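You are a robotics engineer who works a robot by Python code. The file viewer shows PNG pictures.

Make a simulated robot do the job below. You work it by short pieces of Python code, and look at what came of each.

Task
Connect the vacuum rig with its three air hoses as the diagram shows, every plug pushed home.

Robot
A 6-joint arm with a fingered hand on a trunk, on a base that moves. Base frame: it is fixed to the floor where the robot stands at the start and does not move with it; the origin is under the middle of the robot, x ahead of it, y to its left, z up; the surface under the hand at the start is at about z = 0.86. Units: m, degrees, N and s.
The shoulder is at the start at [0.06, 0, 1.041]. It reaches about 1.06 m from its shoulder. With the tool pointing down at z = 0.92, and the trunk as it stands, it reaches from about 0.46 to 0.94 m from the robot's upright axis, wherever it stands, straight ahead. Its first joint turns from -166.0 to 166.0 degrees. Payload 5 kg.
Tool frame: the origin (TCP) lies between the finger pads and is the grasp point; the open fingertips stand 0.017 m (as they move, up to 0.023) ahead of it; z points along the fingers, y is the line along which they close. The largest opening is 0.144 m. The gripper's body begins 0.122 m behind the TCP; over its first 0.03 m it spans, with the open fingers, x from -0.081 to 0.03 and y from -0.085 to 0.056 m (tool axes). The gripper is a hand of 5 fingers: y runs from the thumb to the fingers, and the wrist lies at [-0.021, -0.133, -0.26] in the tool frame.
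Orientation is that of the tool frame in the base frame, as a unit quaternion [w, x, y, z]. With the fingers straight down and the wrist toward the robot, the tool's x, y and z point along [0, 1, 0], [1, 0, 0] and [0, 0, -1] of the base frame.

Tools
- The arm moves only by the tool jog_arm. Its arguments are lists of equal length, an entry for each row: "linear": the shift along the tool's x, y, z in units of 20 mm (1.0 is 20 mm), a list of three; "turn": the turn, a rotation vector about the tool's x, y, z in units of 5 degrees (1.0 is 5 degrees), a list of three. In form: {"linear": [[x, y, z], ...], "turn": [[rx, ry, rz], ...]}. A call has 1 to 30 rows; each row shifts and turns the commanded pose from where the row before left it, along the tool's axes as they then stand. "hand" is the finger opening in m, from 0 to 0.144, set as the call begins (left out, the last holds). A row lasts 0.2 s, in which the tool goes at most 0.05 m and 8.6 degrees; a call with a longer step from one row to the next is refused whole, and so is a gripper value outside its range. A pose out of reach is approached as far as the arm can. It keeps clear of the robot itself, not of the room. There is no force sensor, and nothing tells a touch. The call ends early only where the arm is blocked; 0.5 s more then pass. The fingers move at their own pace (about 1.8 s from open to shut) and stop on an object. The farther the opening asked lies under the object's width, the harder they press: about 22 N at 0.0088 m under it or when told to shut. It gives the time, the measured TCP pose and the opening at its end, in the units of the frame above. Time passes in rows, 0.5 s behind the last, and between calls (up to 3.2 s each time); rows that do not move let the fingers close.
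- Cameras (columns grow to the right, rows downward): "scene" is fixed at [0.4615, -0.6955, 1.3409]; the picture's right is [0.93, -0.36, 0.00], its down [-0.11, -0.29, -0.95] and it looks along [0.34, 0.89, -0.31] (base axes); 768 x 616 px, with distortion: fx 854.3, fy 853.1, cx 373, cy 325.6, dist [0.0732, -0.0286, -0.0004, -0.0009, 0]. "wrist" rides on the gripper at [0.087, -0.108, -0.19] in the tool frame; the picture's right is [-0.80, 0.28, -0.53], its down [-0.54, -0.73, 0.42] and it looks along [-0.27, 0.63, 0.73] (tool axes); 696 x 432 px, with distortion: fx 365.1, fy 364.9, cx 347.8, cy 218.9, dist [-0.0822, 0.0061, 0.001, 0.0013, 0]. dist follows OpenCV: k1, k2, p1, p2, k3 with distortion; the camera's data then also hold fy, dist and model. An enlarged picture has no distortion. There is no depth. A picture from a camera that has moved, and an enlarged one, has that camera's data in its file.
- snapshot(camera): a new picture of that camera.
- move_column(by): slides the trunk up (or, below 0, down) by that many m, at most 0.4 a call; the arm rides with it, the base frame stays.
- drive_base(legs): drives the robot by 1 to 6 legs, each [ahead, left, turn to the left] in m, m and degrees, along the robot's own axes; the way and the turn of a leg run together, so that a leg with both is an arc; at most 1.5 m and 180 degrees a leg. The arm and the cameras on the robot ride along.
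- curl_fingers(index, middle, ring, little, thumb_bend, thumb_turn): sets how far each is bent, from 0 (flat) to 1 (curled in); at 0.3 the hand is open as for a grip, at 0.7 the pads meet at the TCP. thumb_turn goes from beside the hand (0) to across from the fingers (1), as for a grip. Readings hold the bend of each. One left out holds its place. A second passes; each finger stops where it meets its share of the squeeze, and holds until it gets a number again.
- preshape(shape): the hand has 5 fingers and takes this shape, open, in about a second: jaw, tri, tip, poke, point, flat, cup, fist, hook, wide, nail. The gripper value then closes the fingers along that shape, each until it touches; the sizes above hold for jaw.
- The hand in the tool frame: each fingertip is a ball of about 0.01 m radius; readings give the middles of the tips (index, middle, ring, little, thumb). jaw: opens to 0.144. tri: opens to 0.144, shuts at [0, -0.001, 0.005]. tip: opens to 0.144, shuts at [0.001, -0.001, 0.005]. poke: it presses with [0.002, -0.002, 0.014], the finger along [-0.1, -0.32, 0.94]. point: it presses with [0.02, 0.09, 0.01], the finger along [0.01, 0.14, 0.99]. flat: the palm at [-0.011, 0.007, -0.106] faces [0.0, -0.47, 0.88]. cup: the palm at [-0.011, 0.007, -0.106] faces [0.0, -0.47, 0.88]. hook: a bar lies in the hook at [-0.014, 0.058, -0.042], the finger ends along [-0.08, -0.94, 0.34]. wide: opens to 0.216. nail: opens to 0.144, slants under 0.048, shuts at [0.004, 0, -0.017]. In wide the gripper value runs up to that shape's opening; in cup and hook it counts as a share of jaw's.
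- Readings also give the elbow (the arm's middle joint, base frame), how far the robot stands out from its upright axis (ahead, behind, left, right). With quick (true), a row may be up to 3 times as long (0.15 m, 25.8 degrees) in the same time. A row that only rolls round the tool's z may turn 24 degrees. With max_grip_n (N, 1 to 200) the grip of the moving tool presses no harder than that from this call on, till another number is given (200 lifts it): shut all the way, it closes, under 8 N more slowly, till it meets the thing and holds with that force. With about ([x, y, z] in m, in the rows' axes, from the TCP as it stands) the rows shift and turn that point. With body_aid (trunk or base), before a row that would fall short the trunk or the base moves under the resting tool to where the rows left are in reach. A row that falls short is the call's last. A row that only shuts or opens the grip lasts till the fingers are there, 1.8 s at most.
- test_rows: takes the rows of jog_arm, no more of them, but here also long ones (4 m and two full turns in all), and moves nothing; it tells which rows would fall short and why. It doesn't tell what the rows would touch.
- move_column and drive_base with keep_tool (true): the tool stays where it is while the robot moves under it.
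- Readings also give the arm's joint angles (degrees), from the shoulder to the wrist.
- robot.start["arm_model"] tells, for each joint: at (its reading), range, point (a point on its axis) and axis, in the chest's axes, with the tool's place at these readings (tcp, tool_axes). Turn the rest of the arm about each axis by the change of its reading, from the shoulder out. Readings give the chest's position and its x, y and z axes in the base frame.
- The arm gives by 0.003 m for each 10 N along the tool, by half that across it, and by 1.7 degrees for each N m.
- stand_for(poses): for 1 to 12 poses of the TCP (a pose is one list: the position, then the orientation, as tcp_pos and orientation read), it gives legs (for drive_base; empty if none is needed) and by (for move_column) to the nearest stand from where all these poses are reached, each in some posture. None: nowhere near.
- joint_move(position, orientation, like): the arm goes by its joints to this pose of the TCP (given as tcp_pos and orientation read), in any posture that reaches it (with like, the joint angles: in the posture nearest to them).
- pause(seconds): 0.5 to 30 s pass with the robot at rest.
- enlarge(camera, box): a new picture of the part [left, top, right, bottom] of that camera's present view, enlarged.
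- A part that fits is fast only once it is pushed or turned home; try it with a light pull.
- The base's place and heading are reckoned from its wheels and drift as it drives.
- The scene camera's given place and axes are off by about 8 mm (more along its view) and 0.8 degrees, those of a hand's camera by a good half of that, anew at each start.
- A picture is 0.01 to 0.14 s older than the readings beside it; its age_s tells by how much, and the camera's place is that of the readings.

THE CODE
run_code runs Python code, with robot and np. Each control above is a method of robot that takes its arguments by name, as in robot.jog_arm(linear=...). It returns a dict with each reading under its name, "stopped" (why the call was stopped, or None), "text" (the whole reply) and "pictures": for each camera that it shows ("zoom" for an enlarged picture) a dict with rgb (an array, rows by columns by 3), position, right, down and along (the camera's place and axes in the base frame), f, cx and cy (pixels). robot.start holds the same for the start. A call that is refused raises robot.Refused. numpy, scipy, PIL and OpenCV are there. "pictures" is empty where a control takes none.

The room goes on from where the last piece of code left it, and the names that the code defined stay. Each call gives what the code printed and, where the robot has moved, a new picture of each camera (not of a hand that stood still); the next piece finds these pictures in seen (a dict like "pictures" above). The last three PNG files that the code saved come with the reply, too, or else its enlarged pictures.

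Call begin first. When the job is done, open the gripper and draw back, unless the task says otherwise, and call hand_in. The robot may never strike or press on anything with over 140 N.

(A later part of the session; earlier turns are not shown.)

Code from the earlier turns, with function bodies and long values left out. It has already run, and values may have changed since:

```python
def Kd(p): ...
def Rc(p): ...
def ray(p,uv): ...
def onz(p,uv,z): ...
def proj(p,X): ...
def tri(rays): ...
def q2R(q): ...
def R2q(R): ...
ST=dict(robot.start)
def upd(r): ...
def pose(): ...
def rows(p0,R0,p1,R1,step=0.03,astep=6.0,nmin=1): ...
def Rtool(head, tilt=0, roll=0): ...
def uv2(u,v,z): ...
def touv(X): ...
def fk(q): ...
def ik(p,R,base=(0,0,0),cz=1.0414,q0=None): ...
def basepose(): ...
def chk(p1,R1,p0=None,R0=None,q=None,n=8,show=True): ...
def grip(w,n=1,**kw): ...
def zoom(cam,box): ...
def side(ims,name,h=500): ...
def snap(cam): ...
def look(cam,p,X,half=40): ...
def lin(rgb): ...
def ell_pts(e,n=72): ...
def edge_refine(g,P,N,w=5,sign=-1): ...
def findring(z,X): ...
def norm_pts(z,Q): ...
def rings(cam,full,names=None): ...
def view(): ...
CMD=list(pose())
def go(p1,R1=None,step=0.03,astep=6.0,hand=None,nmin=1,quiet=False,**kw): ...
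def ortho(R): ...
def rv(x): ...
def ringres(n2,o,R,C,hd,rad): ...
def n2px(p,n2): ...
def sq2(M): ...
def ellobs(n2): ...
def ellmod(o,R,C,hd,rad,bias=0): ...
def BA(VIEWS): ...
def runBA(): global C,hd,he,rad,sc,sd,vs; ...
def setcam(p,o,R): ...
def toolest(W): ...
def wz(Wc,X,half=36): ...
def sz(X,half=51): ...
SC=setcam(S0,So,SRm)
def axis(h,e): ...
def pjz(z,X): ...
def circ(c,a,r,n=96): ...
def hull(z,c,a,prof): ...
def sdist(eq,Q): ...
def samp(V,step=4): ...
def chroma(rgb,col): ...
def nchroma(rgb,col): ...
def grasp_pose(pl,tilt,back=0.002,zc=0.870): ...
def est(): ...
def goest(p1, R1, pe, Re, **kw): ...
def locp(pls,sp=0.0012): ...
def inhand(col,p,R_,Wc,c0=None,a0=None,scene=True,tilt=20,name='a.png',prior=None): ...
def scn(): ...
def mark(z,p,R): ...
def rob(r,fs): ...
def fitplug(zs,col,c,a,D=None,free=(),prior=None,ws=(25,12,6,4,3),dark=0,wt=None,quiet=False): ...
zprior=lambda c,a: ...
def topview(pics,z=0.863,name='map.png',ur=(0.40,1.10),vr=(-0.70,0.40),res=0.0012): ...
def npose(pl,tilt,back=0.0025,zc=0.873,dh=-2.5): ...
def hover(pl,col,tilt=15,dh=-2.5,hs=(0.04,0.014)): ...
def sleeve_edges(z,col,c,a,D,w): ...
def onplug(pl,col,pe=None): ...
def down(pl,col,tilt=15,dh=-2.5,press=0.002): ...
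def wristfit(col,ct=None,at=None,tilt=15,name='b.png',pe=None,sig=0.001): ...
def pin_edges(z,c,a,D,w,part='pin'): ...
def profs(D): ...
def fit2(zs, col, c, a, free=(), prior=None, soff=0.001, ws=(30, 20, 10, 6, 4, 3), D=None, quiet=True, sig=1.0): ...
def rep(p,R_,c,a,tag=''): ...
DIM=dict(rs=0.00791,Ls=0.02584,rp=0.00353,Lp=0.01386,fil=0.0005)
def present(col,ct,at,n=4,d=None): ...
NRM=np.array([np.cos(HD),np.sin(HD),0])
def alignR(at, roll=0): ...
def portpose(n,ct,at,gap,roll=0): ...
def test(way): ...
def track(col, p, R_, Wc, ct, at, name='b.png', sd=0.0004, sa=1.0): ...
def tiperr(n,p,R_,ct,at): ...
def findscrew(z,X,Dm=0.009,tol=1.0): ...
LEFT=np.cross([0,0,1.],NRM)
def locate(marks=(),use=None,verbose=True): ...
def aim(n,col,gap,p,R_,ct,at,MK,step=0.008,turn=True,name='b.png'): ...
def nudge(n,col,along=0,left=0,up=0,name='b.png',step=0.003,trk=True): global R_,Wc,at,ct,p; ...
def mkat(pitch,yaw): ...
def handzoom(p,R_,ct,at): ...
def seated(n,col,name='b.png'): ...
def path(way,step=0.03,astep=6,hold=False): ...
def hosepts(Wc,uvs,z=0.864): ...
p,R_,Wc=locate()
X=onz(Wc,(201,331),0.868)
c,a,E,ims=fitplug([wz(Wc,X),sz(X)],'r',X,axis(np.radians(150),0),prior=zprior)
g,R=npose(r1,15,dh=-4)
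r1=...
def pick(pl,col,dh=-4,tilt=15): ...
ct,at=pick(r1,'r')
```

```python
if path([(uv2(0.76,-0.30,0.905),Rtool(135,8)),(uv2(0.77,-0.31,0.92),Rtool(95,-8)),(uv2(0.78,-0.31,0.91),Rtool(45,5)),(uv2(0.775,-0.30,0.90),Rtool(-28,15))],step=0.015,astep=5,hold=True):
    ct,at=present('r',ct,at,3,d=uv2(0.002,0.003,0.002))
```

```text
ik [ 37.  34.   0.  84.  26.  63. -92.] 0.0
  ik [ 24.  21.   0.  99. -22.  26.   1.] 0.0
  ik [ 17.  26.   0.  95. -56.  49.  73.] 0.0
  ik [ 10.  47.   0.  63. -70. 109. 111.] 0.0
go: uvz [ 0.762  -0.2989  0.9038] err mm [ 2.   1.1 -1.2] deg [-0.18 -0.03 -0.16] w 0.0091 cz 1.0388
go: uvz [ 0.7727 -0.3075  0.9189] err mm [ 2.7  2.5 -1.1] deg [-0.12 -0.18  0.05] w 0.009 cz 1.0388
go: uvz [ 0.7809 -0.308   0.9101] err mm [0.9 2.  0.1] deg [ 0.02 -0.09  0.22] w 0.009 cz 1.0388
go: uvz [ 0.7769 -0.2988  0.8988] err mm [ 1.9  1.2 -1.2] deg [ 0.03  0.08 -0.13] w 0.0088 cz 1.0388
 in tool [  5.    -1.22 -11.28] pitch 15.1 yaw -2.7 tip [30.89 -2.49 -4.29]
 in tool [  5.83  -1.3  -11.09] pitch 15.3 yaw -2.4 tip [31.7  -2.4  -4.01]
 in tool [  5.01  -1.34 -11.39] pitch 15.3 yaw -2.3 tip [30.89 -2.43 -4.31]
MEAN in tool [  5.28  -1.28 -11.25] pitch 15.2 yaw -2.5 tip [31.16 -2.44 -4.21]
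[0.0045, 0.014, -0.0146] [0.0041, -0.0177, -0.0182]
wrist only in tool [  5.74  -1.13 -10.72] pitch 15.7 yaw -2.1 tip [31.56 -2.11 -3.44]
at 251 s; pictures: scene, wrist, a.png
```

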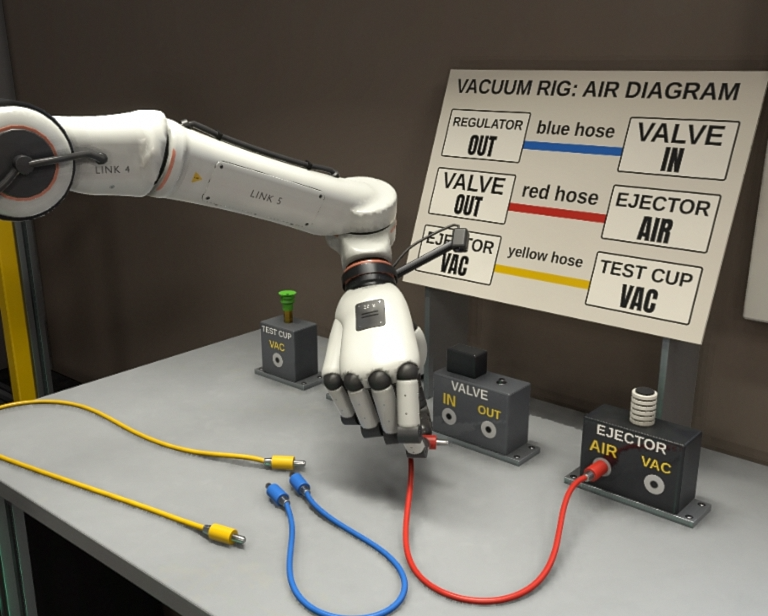

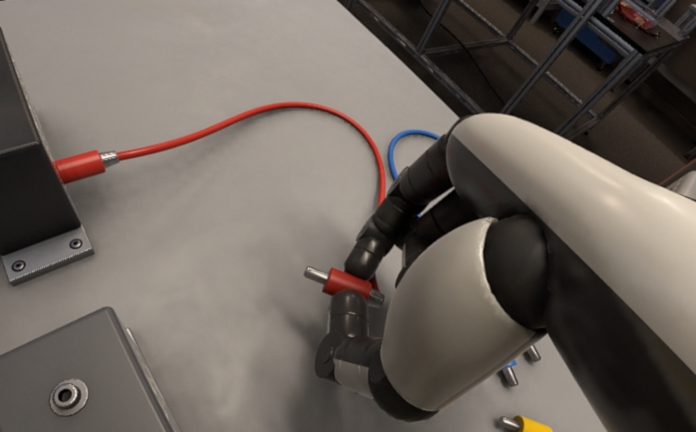

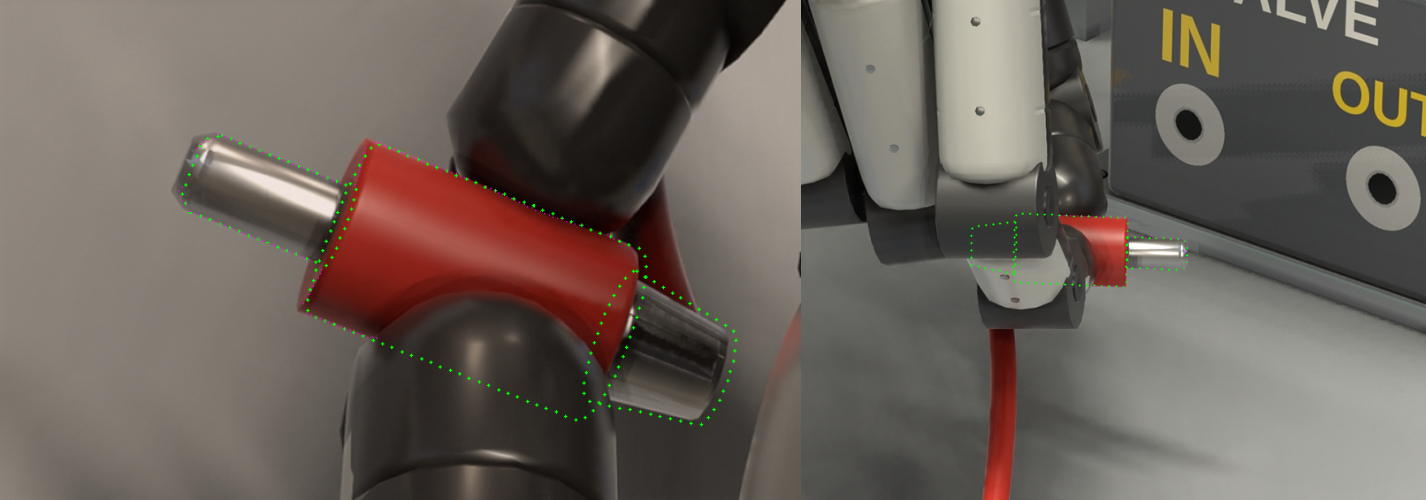

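```python
def score(zs,col,c,a):
    z=zs[0];Q,ob=sleeve_edges(z,col,c,a,DIM,3);Qp=pin_edges(z,c,a,DIM,3);pr=profs(DIM);s=0
    if len(Q): s+=np.exp(-(sdist(hull(z,c,a,pr['sl'])[1],Q)/1.0)**2).sum()
    if len(Qp): s+=np.exp(-(sdist(hull(z,c,a,pr['pin'])[1],Qp)/1.0)**2).sum()
    return s
def fitms(zs,col,c0,a0,ws=(10,6,4,3),**kw):
    best=None;sc_=[]
    for d in (0,0.0008,0.0016,-0.0008):
        o=fit2(zs,col,c0+a0*d,a0,ws=ws if d==0 else (5,4,3),**kw)
        if d==0: c0,a0=o[0],o[1]
        s=score(zs,col,o[0],o[1]);sc_.append((round(float((o[0]-c0)@a0*1000),1),round(float(s))))
        if best is None or s>best[0]: best=(s,o)
    return best[1]
def track(col,p,R_,Wc,ct,at,name='b.png',sd=0.0004,sa=1.0):
    c0=p+R_@ct;a0=R_@at;r=c0-Wc['position'];r/=np.linalg.norm(r)
    pri=lambda c,a:np.array([(c-c0)@r/sd,(a-a0)@r/np.radians(sa)])
    c,a,E,ims=fitms([wz(Wc,c0+a0*0.006)],col,c0,a0,prior=pri,ws=(15,10,6,4,3),sig=3.0)
    if name: side(ims,name,434)
    return rep(p,R_,c,a,'track')
def present(col,ct,at,n=3,d=None):
    out=[];d=uv2(0.002,0.003,0.002) if d is None else d
    for i in range(n):
        if i: go(CMD[0]+d,quiet=True)
        upd(robot.pause(seconds=0.5))
        p,R_,Wc=est();c0=p+R_@ct;a0=R_@at
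        zw=wz(Wc,c0+a0*0.006);zs_=sz(c0+a0*0.01)
        c,a,E,ims=fitms([zw,zs_],col,c0,a0,ws=(30,20,10,6,4,3),soff=0.0007,sig=2.0);ct,at=rep(p,R_,c,a);out.append(np.r_[ct,at])
    side(ims,'a.png',500);m=np.mean(out,0);ct,at=m[:3],m[3:]/np.linalg.norm(m[3:])
    rep(np.zeros(3),np.eye(3),ct,at,'MEAN');print(ST['fingertips'][0],ST['fingertips'][4])
    return ct,at
ct,at=present('r',ct,at,3,d=uv2(-0.002,0.002,0.002))
a_,b_=portpose('vout',ct,at,0.06)
path([(a_,b_)],step=0.012,astep=4,hold=True);upd(robot.pause(seconds=0.5))
MK=['vaLf','vaLb','ejLf','ejLb']
p,R_,Wc=locate(MK,use=['vin','vout']);ct,at=track('r',p,R_,Wc,ct,at);e=tiperr('vout',p,R_,ct,at)
```

```text
in tool [  5.82  -1.31 -11.08] pitch 15.3 yaw -2.3 tip [31.69 -2.41 -4.01]
 in tool [  5.68  -1.7  -11.09] pitch 15.2 yaw -3.1 tip [31.55 -3.14 -4.05]
 in tool [  5.69  -1.72 -11.12] pitch 15.3 yaw -3.0 tip [31.55 -3.11 -4.02]
MEAN in tool [  5.73  -1.58 -11.1 ] pitch 15.3 yaw -2.8 tip [31.6  -2.89 -4.03]
[0.0045, 0.014, -0.0146] [0.0041, -0.0177, -0.0182]
  ik [ 14.  31.   0.  93. -64.  53. 102.] 0.0
go: uvz [ 0.8048 -0.3046  0.8834] err mm [ 0.5  3.6 -0.8] deg [-0.31  0.08 -0.15] w 0.0082 cz 1.0388
locate ['vin', 'vout'] ['vaLf', 'vaLb', 'ejLf', 'ejLb'] uvz [ 0.8043 -0.3051  0.8832] corr [-0.1 -0.9 -0.1] [-0.02  0.06 -0.  ] res 1.3 vs cmd [-0.   3.1 -1. ]
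track in tool [  6.03  -1.8  -10.84] pitch 15.1 yaw -2.6 tip [31.92 -3.   -3.86]
tip rel port: along -59.6 left 3.08 up -1.16 mm; yaw -0.5 pitch 0.1
at 258 s; pictures: scene, wrist, a.png, b.png
```

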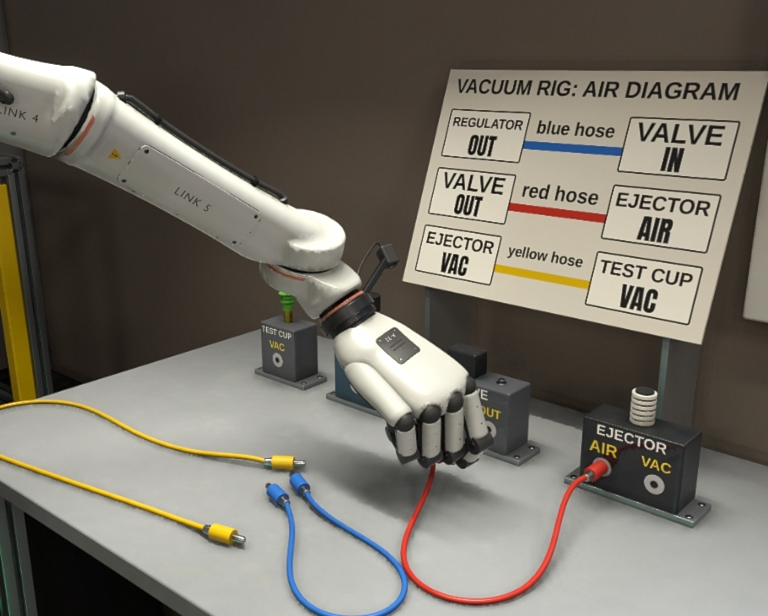

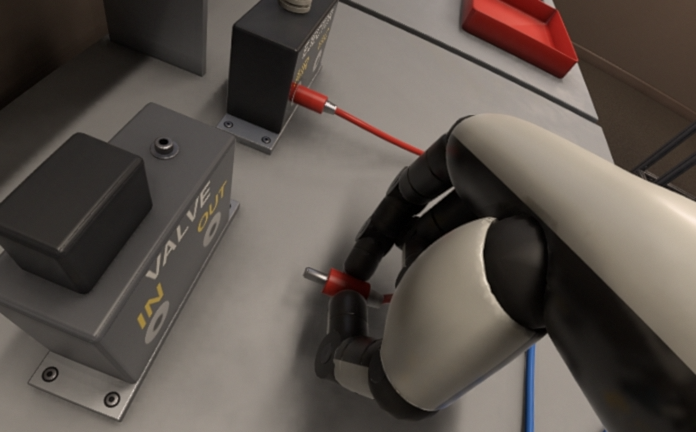

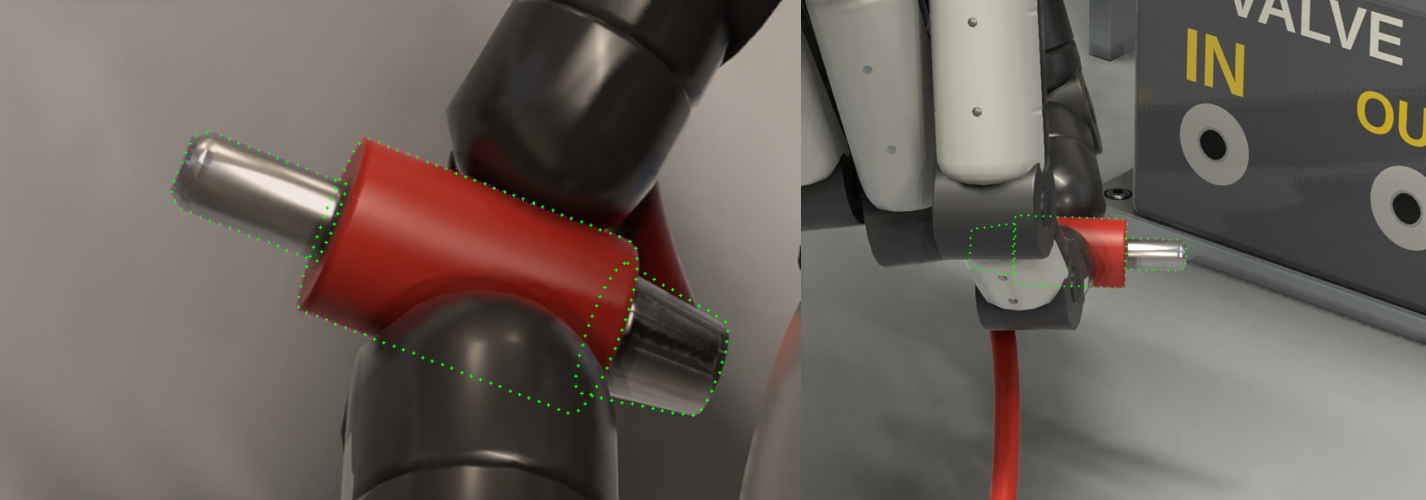

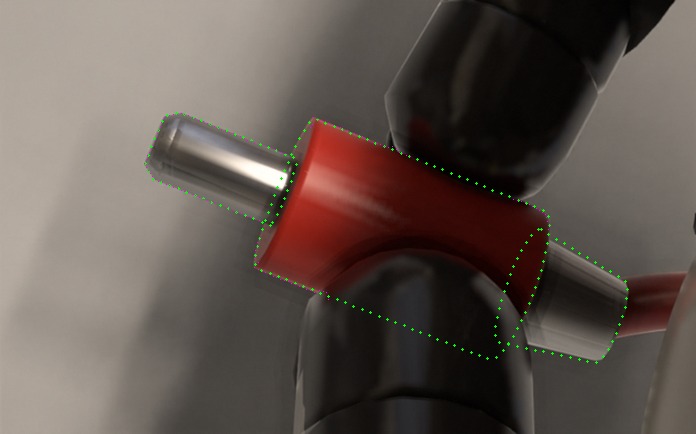

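```python
def approach(n,col):
    global p,R_,Wc,ct,at
    p,R_,Wc,ct,at=aim(n,col,0.020,p,R_,ct,at,MK)
    e=tiperr(n,p,R_,ct,at)
    e=nudge(n,col,-9-e@NRM*1000,-e@LEFT*700,-e[2]*700,trk=False,step=0.004)
    for tgt in (-5,-2):
        e=nudge(n,col,tgt-e@NRM*1000,-e@LEFT*700,-e[2]*700,trk=False)
    side([handzoom(p,R_,ct,at)],'a.png',434)
    return e
e=approach('vout','r')
```

```text
locate [] ['vaLb', 'ejLf', 'ejLb'] uvz [ 0.8454 -0.309   0.8844] corr [ 0.1 -0.4  0.3] [-0.01  0.01 -0.01] res 0.6 vs cmd [ 1.5 -0.6 -0. ]
track in tool [  5.98  -1.81 -10.87] pitch 15.1 yaw -2.6 tip [31.88 -3.02 -3.9 ]
tip rel port: along -18.7 left -0.62 up 0.17 mm; yaw -0.0 pitch 0.4
tip rel port: along -18.7 left -0.62 up 0.17 mm; yaw -0.0 pitch 0.4
locate [] ['vaLb', 'ejLf', 'ejLb'] uvz [ 0.8541 -0.3088  0.8845] corr [-0.9 -0.7 -0.1] [-0.01  0.01  0.01] res 1.2 vs cmd [ 0.5 -0.8  0.2]
tip rel port: along -9.9 left -0.38 up 0.34 mm; yaw -0.0 pitch 0.4
locate [] ['vaLb', 'ejLf', 'ejLb'] uvz [ 0.8594 -0.3075  0.8847] corr [-0.2  0.6  0.1] [-0.01  0.01  0.01] res 0.6 vs cmd [0.9 0.2 0.7]
tip rel port: along -4.6 left 0.86 up 0.48 mm; yaw -0.0 pitch 0.3
locate [] ['ejLf', 'ejLb'] uvz [ 0.8613 -0.3088  0.8849] corr [-0.8  0.1  0. ] [-0.   -0.   -0.02] res 0.9 vs cmd [ 0.2 -0.5  1.2]
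tip rel port: along -2.7 left -0.43 up 0.70 mm; yaw -0.1 pitch 0.3
at 264 s; pictures: scene, wrist, b.png, a.png
```

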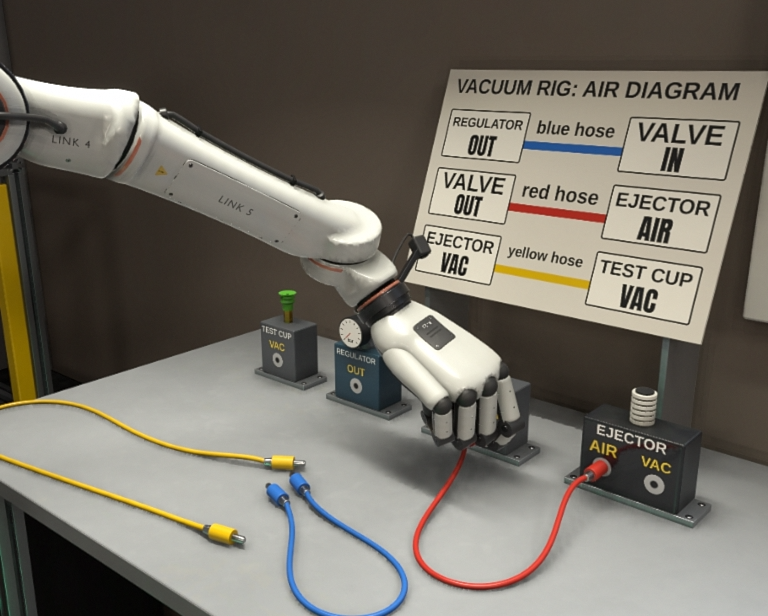

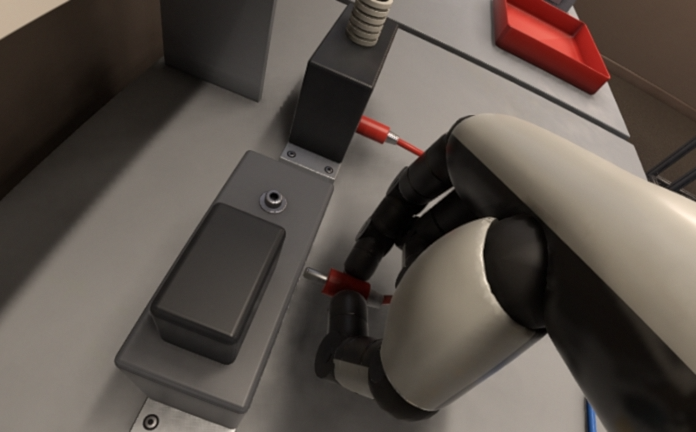

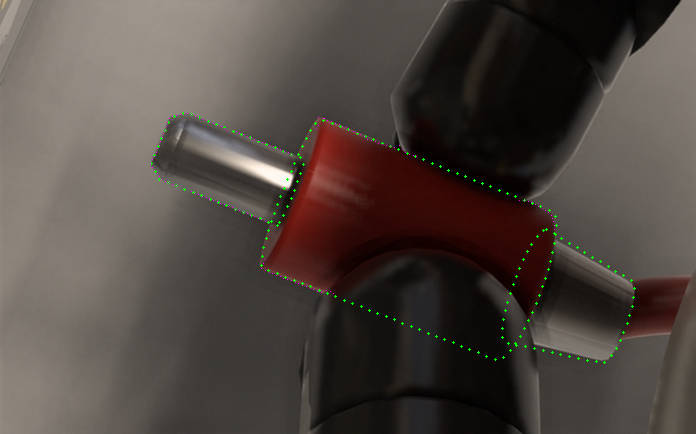

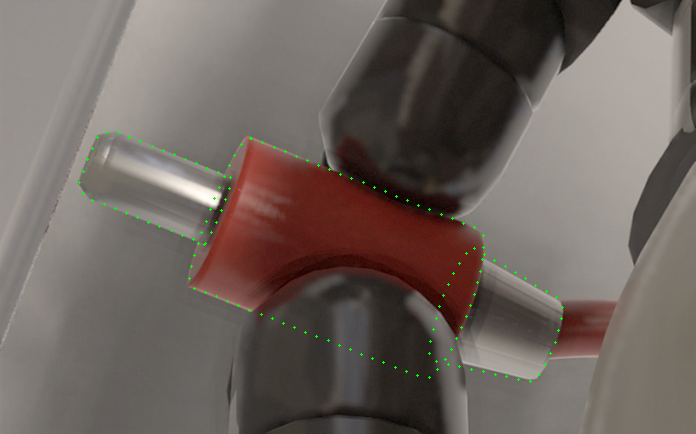

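```python
def steps(n,col,ds,name='a.png'):
    A=[]
    for d in ds:
        d=d if isinstance(d,tuple) else (d,0,0)
        e=nudge(n,col,*d,trk=False);A.append(handzoom(p,R_,ct,at));print('     ',ST['gripper_width'],ST['fingertips'][0],ST['fingertips'][4])
    side(A[-3:],name,400);return e
e=steps('vout','r',[(3,0.2,-0.5),3,3])
```

```text
locate [] ['ejLf', 'ejLb'] uvz [ 0.8648 -0.3087  0.8831] corr [0.  0.  0.2] [-0.   -0.01  0.  ] res 0.3 vs cmd [ 0.7 -0.6 -0.1]
tip rel port: along 0.8 left -0.31 up -1.12 mm; yaw -0.1 pitch 0.3
      0.0079 [0.0054, 0.0132, -0.0158] [0.0041, -0.0177, -0.0182]
locate [] ['ejLf', 'ejLb'] uvz [ 0.8666 -0.3083  0.8839] corr [ 0.3 -0.   0. ] [-0.    0.    0.01] res 0.3 vs cmd [-0.5 -0.2  0.7]
tip rel port: along 2.6 left 0.09 up -0.34 mm; yaw -0.1 pitch 0.3
      0.0079 [0.0054, 0.0132, -0.0158] [0.0041, -0.0177, -0.0182]
locate [] ['ejLf', 'ejLb'] uvz [ 0.8689 -0.3086  0.8845] corr [-0.7 -0.1 -0.3] [ 0.    0.01 -0.02] res 0.7 vs cmd [-1.2 -0.5  1.3]
tip rel port: along 4.9 left -0.25 up 0.29 mm; yaw -0.1 pitch 0.3
      0.0077 [0.0039, 0.0127, -0.016] [0.0034, -0.0157, -0.0175]
at 267 s; pictures: scene, wrist, a.png
```

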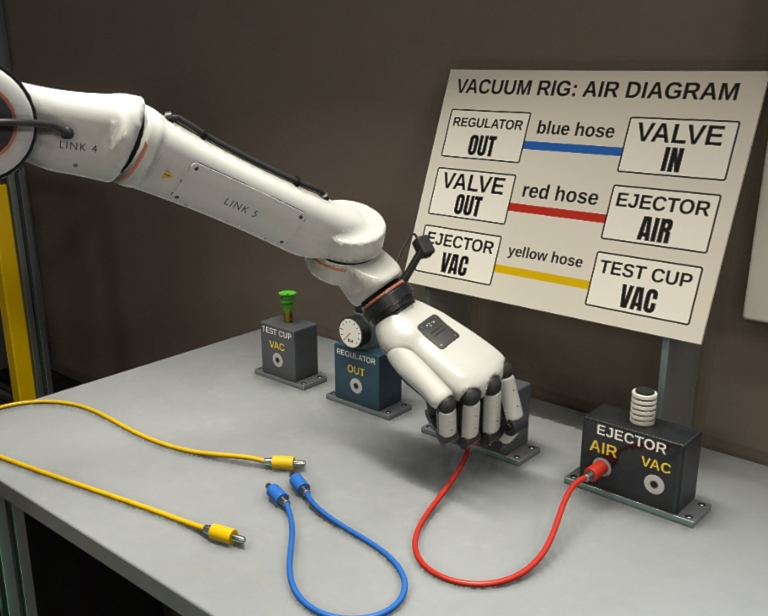

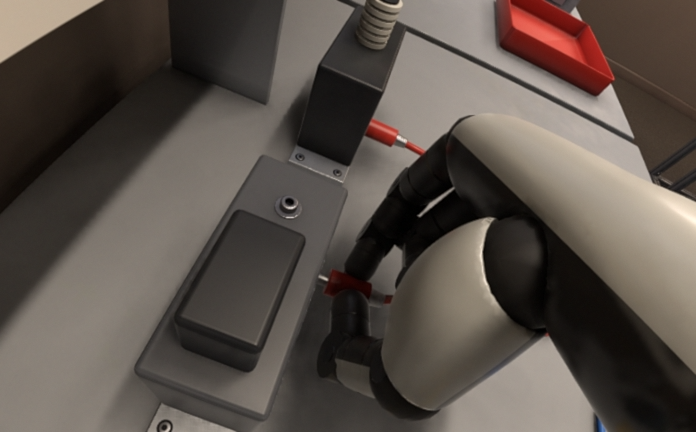

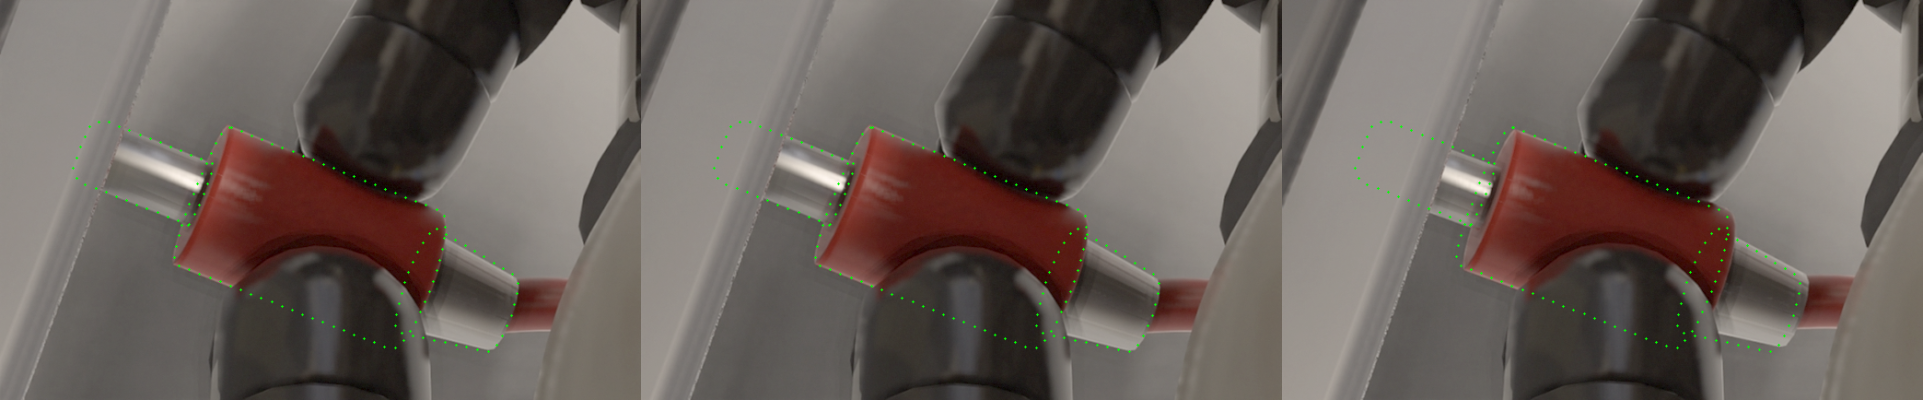

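```python
e=steps('vout','r',[3,3,3])
```

```text
locate [] ['ejLf', 'ejLb'] uvz [ 0.8719 -0.3089  0.884 ] corr [-0.6  0.1 -0.5] [ 0.    0.03 -0.01] res 0.7 vs cmd [-1.2 -0.8  0.8]
tip rel port: along 7.9 left -0.50 up -0.18 mm; yaw -0.0 pitch 0.3
      0.0076 [0.0039, 0.0127, -0.016] [0.0034, -0.0157, -0.0175]
locate [] ['ejLf', 'ejLb'] uvz [ 0.8738 -0.3089  0.8839] corr [ 0.7 -0.6  0.5] [-0.02 -0.    0.03] res 1.1 vs cmd [-2.3 -0.8  0.7]
tip rel port: along 9.7 left -0.52 up -0.21 mm; yaw -0.1 pitch 0.4
      0.0077 [0.0039, 0.0127, -0.016] [0.0021, -0.016, -0.018]
locate [] ['ejLf', 'ejLb'] uvz [ 0.8753 -0.309   0.8839] corr [-0.4 -0.3  0.1] [-0.01 -0.   -0.01] res 0.6 vs cmd [-3.9 -0.8  0.7]
tip rel port: along 11.2 left -0.55 up -0.21 mm; yaw -0.1 pitch 0.4
      0.0078 [0.0039, 0.0127, -0.016] [0.0021, -0.016, -0.018]
at 271 s; pictures: scene, wrist, a.png
```

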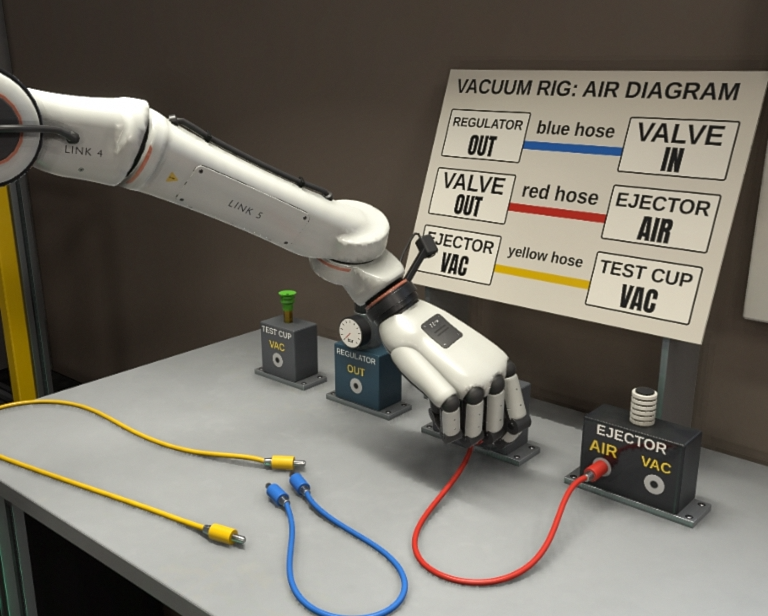

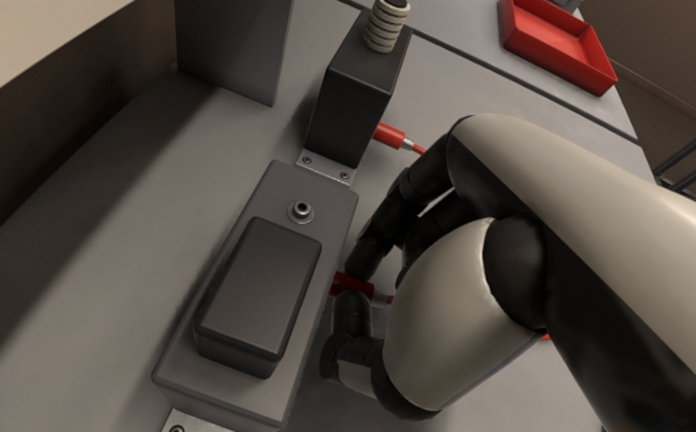

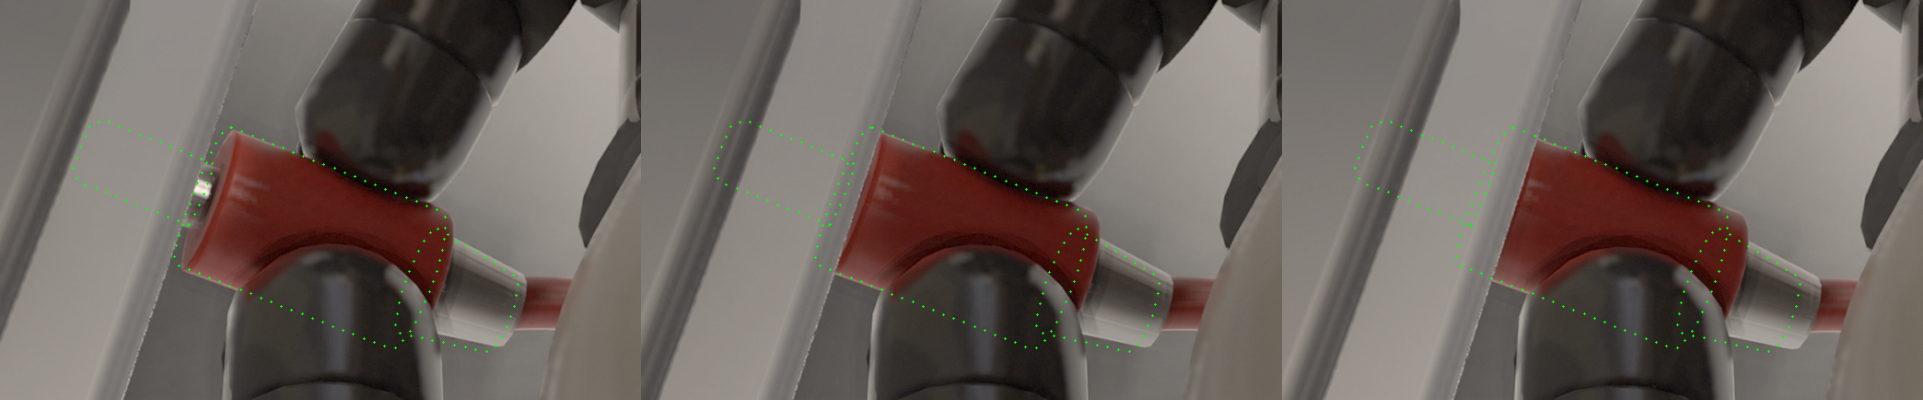

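```python
grip(0.0,n=3,max_grip_n=200)
e=steps('vout','r',[2,2,2])
```

```text
grip 0.0078 [0.74, 1.0, 1.0, 1.0, 0.53, 1.0] [[0.0049, 0.0126, -0.0159], [-0.0117, -0.0032, -0.0824], [-0.0361, -0.0059, -0.0929], [-0.0525, -0.0084, -0.0999], [0.0021, -0.016, -0.018]]
locate [] ['ejLf', 'ejLb'] uvz [ 0.8759 -0.3087  0.8837] corr [ 0.2 -0.3  0.3] [-0.01 -0.01  0.  ] res 0.4 vs cmd [-5.2 -0.5  0.5]
tip rel port: along 11.8 left -0.27 up -0.42 mm; yaw -0.1 pitch 0.4
      0.0075 [0.0049, 0.0126, -0.0159] [0.0021, -0.016, -0.018]
locate [] ['ejLf', 'ejLb'] uvz [ 0.8796 -0.3082  0.8838] corr [-0.6 -0.1  0. ] [-0.    0.   -0.02] res 0.6 vs cmd [-3.5 -0.1  0.6]
tip rel port: along 15.5 left 0.18 up -0.31 mm; yaw -0.1 pitch 0.4
      0.0075 [0.0049, 0.0126, -0.0159] [0.0027, -0.0156, -0.0187]
locate [] ['ejLf', 'ejLb'] uvz [ 0.8799 -0.3082  0.884 ] corr [-0.7 -0.1 -0. ] [-0.   -0.   -0.03] res 0.7 vs cmd [-5.3 -0.   0.7]
tip rel port: along 15.8 left 0.19 up -0.19 mm; yaw -0.1 pitch 0.5
      0.0076 [0.0049, 0.0126, -0.0159] [0.0027, -0.0156, -0.0187]
at 275 s; pictures: scene, wrist, a.png
```

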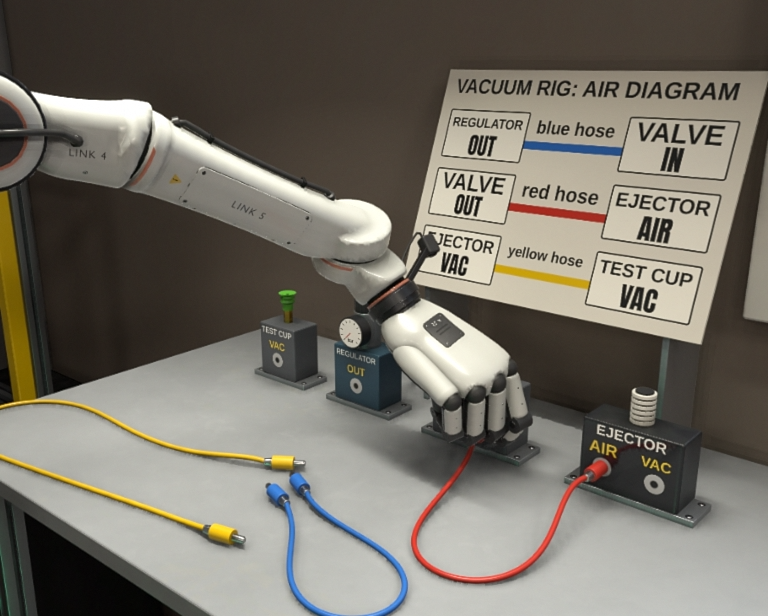

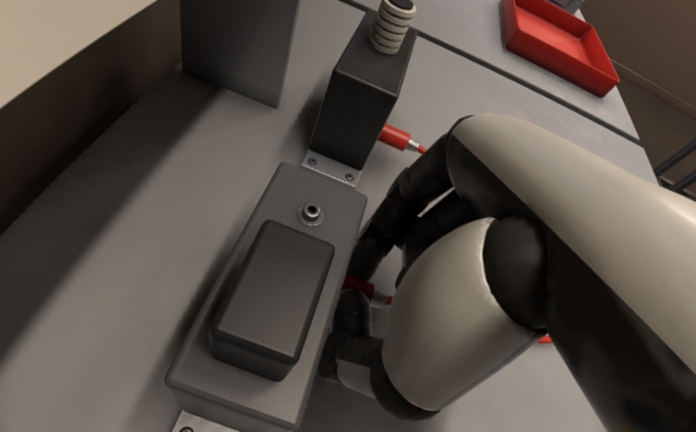

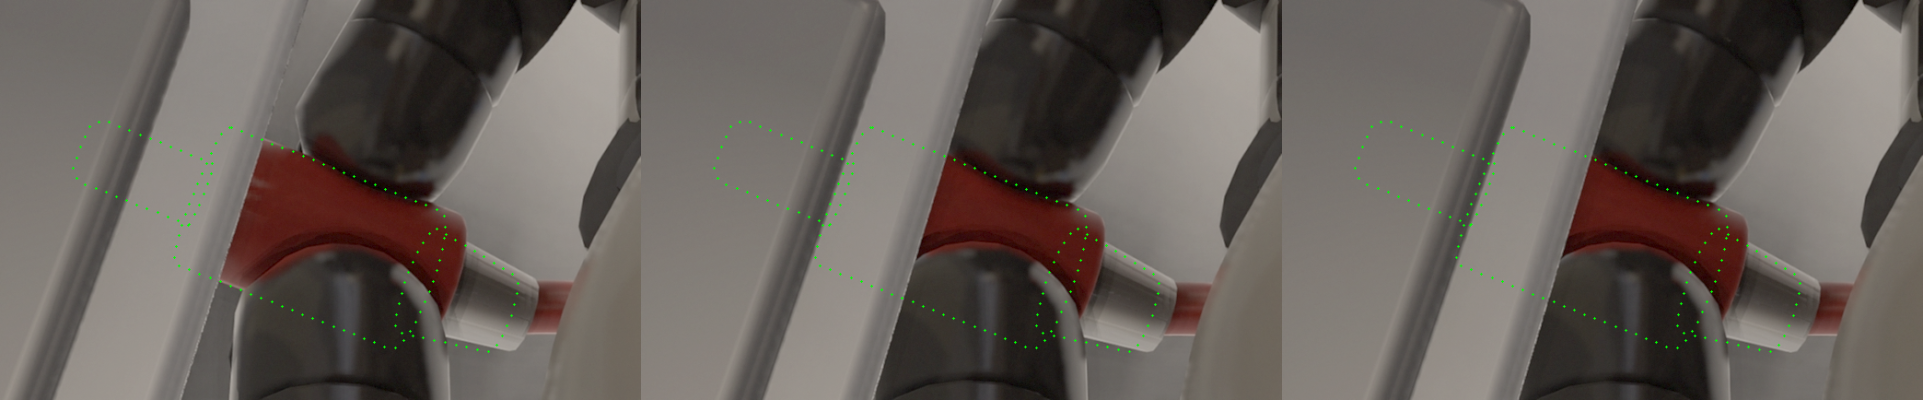

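```python
def finish(n,col,back,away=(-0.06,0.10,0.04)):
    e=steps(n,col,[-back,-2.0,1.8])
    grip(0.028,n=3)
    go(CMD[0]+uv2(-0.008,0,0.004),step=0.004)
    go(CMD[0]+uv2(-0.03,0,0.06),step=0.012)
    go(CMD[0]+uv2(*away),step=0.02)
    seated(n,col)
finish('vout','r',6.5,away=(-0.07,0.15,0.04))
p,R_,Wc=locate(MK)
topview([Wc,scn()],ur=(0.45,0.95),vr=(-0.55,0.1),res=0.0008)
```

```text
locate [] ['ejLf', 'ejLb'] uvz [ 0.8786 -0.3083  0.8834] corr [-0.1  0.3 -0.2] [ 0.01  0.01 -0.  ] res 0.3 vs cmd [ 0.  -0.2  0.2]
tip rel port: along 14.6 left 0.28 up -0.73 mm; yaw 0.2 pitch 0.4
      0.0076 [0.0049, 0.0126, -0.0159] [0.0045, -0.0157, -0.0185]
locate [] ['ejLf', 'ejLb'] uvz [ 0.8777 -0.3079  0.8837] corr [-0.8 -0.6  0.7] [-0.02 -0.02 -0.03] res 1.2 vs cmd [1.1 0.3 0.5]
tip rel port: along 13.7 left 0.71 up -0.52 mm; yaw 0.2 pitch 0.2
      0.0078 [0.0055, 0.0124, -0.0155] [0.005, -0.0157, -0.0186]
locate [] ['ejLf', 'ejLb'] uvz [ 0.8782 -0.3074  0.8843] corr [-0.6 -0.8  0.5] [-0.02 -0.   -0.02] res 1.2 vs cmd [-0.2  0.8  1.1]
tip rel port: along 14.2 left 1.14 up 0.07 mm; yaw 0.1 pitch 0.3
      0.0077 [0.0053, 0.013, -0.0168] [0.0036, -0.0159, -0.0184]
grip 0.0291 [0.71, 0.93, 0.95, 0.96, 0.48, 1.0] [[0.0034, 0.0249, -0.0168], [-0.0127, -0.0063, -0.067], [-0.0351, -0.01, -0.0795], [-0.0517, -0.0101, -0.0879], [0.0022, -0.026, -0.0181]]
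go: uvz [ 0.8703 -0.3077  0.8879] err mm [-0.1  0.4  0.7] deg [ 0.04 -0.36  0.04] w 0.029 cz 1.0386
go: uvz [ 0.8398 -0.3077  0.9467] err mm [-0.6  0.4 -0.5] deg [ 0.04 -0.36  0.04] w 0.029 cz 1.0386
go: uvz [ 0.7713 -0.1593  0.9888] err mm [ 0.9 -1.2  1.6] deg [-0.07 -0.33  0.03] w 0.029 cz 1.0397
vout gap to face 0.56 mm left -0.02 up 0.08
locate ['reg', 'vin', 'vac'] ['vaLf', 'vaLb', 'ejLf'] uvz [ 0.772  -0.1594  0.9884] corr [ 0.4  0.5 -0.4] [ 0.01  0.03 -0.05] res 1.3 vs cmd [ 1.5 -1.3  1.2]
at 285 s; pictures: scene, wrist, a.png, b.png, map.png
```

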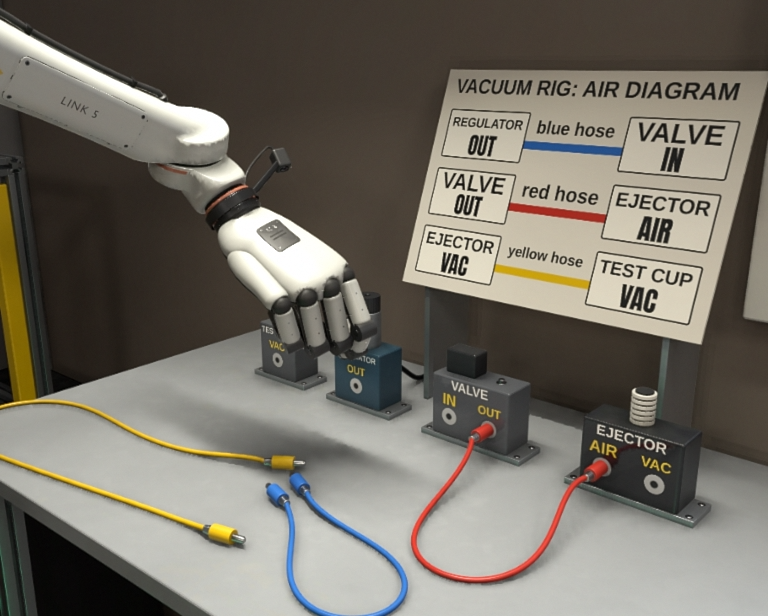

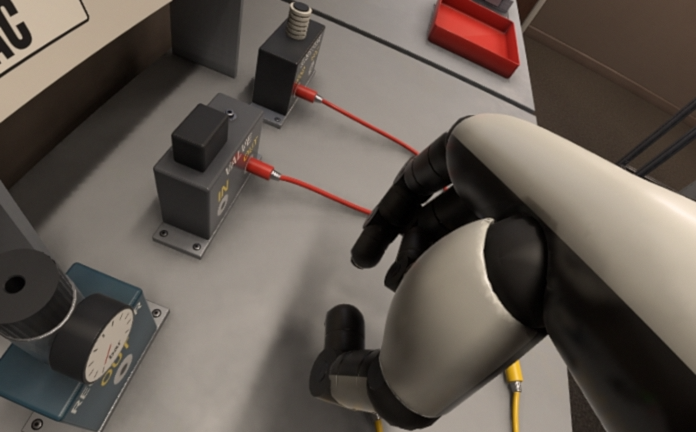

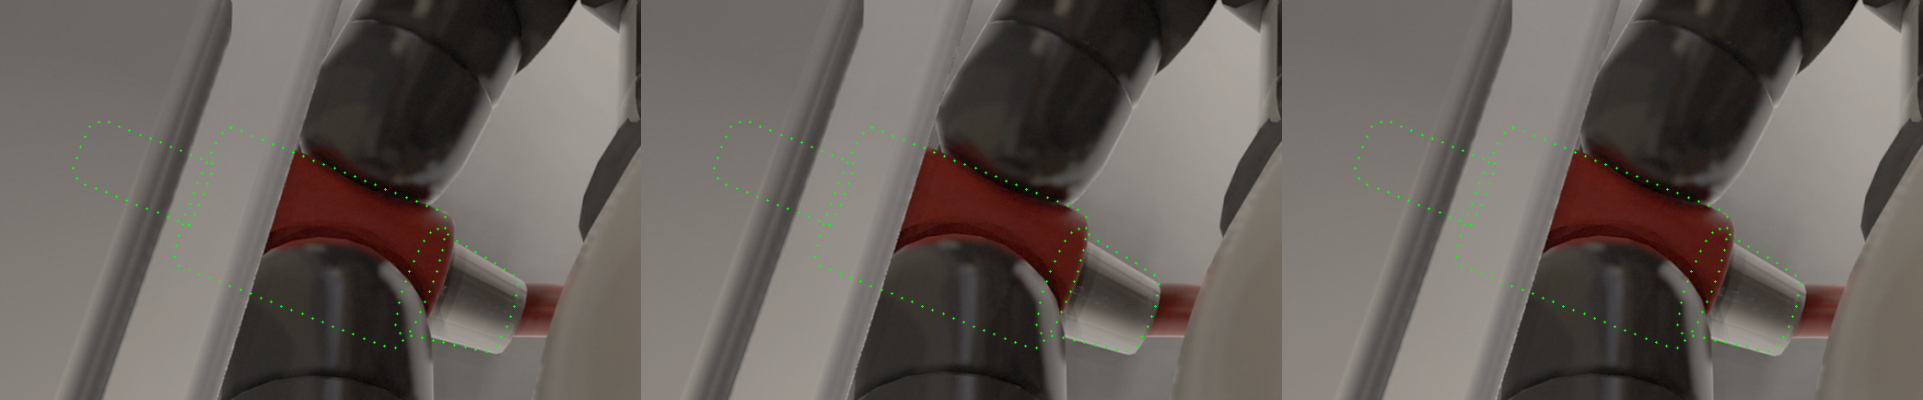

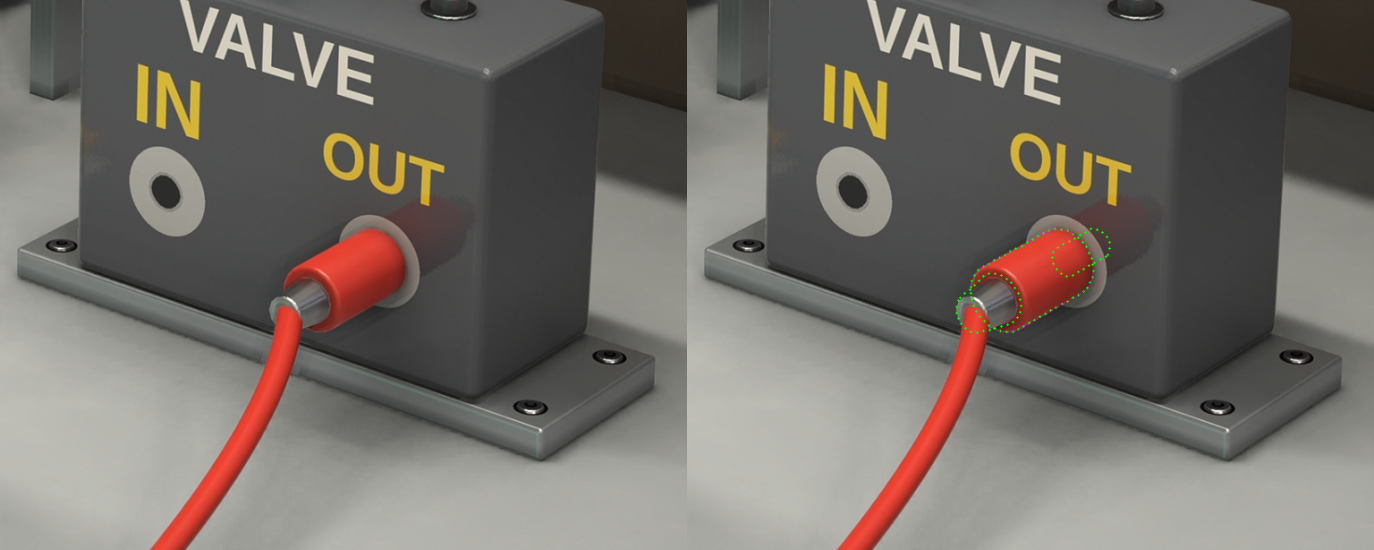

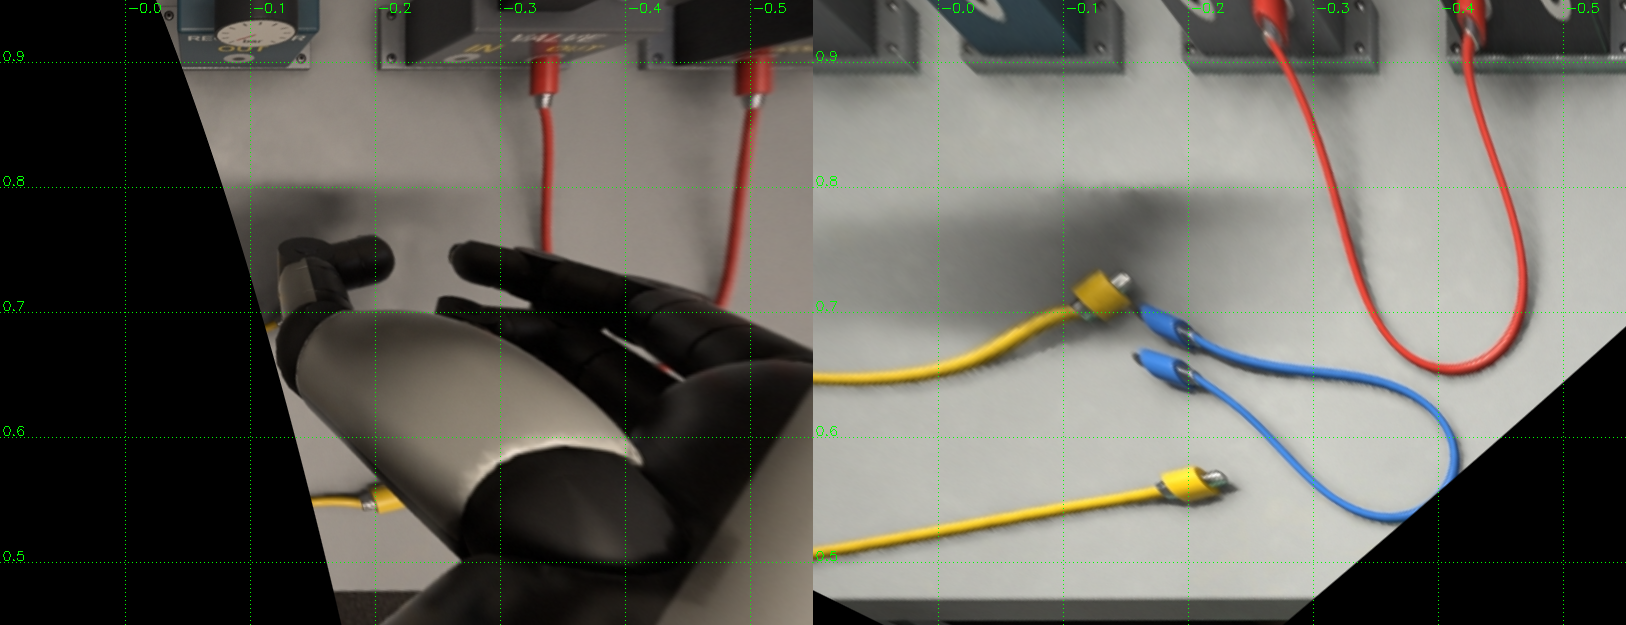

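```python
KN,e=tri([ray(SC,(367,295)),ray(Wc,(14,284))]);print('knob top',touv(KN),e)
X=onz(SC,(225,534),0.868)
c,a,E,ims=fitplug([sz(X)],'y',X,axis(np.radians(-50),0),prior=zprior);y2=(c,a)
g,R=npose(y2,15,dh=-3)
CMD[:]=[p,R_]
if path([(g+[0,0,0.09],R)]):
    y2=hover(y2,'y',dh=-3)
```

```text
knob top [ 0.9188 -0.0868  1.022 ] [0.0003, 0.0003]
plug uvz [ 0.5574 -0.2101  0.8683] head -48.3 elev 0.3 {} n [91] medres 0.10
  ik [  8.  17.   0. 104. -60. 113. 135.] 0.0
go: uvz [ 0.5551 -0.21    0.9453] err mm [-2.4 -1.3 -0.2] deg [0.43 0.18 0.55] w 0.029 cz 1.0397
plug uvz [ 0.559  -0.2092  0.8685] head -48.1 elev 0.0 {} n [98] medres 0.10
  off [ 0.6  0.3 38.5]
plug uvz [ 0.5588 -0.2088  0.8685] head -48.1 elev -0.1 {} n [97] medres 0.13
  off [-1.3 -0.3 14. ]
at 291 s; pictures: scene, wrist, a.png
```

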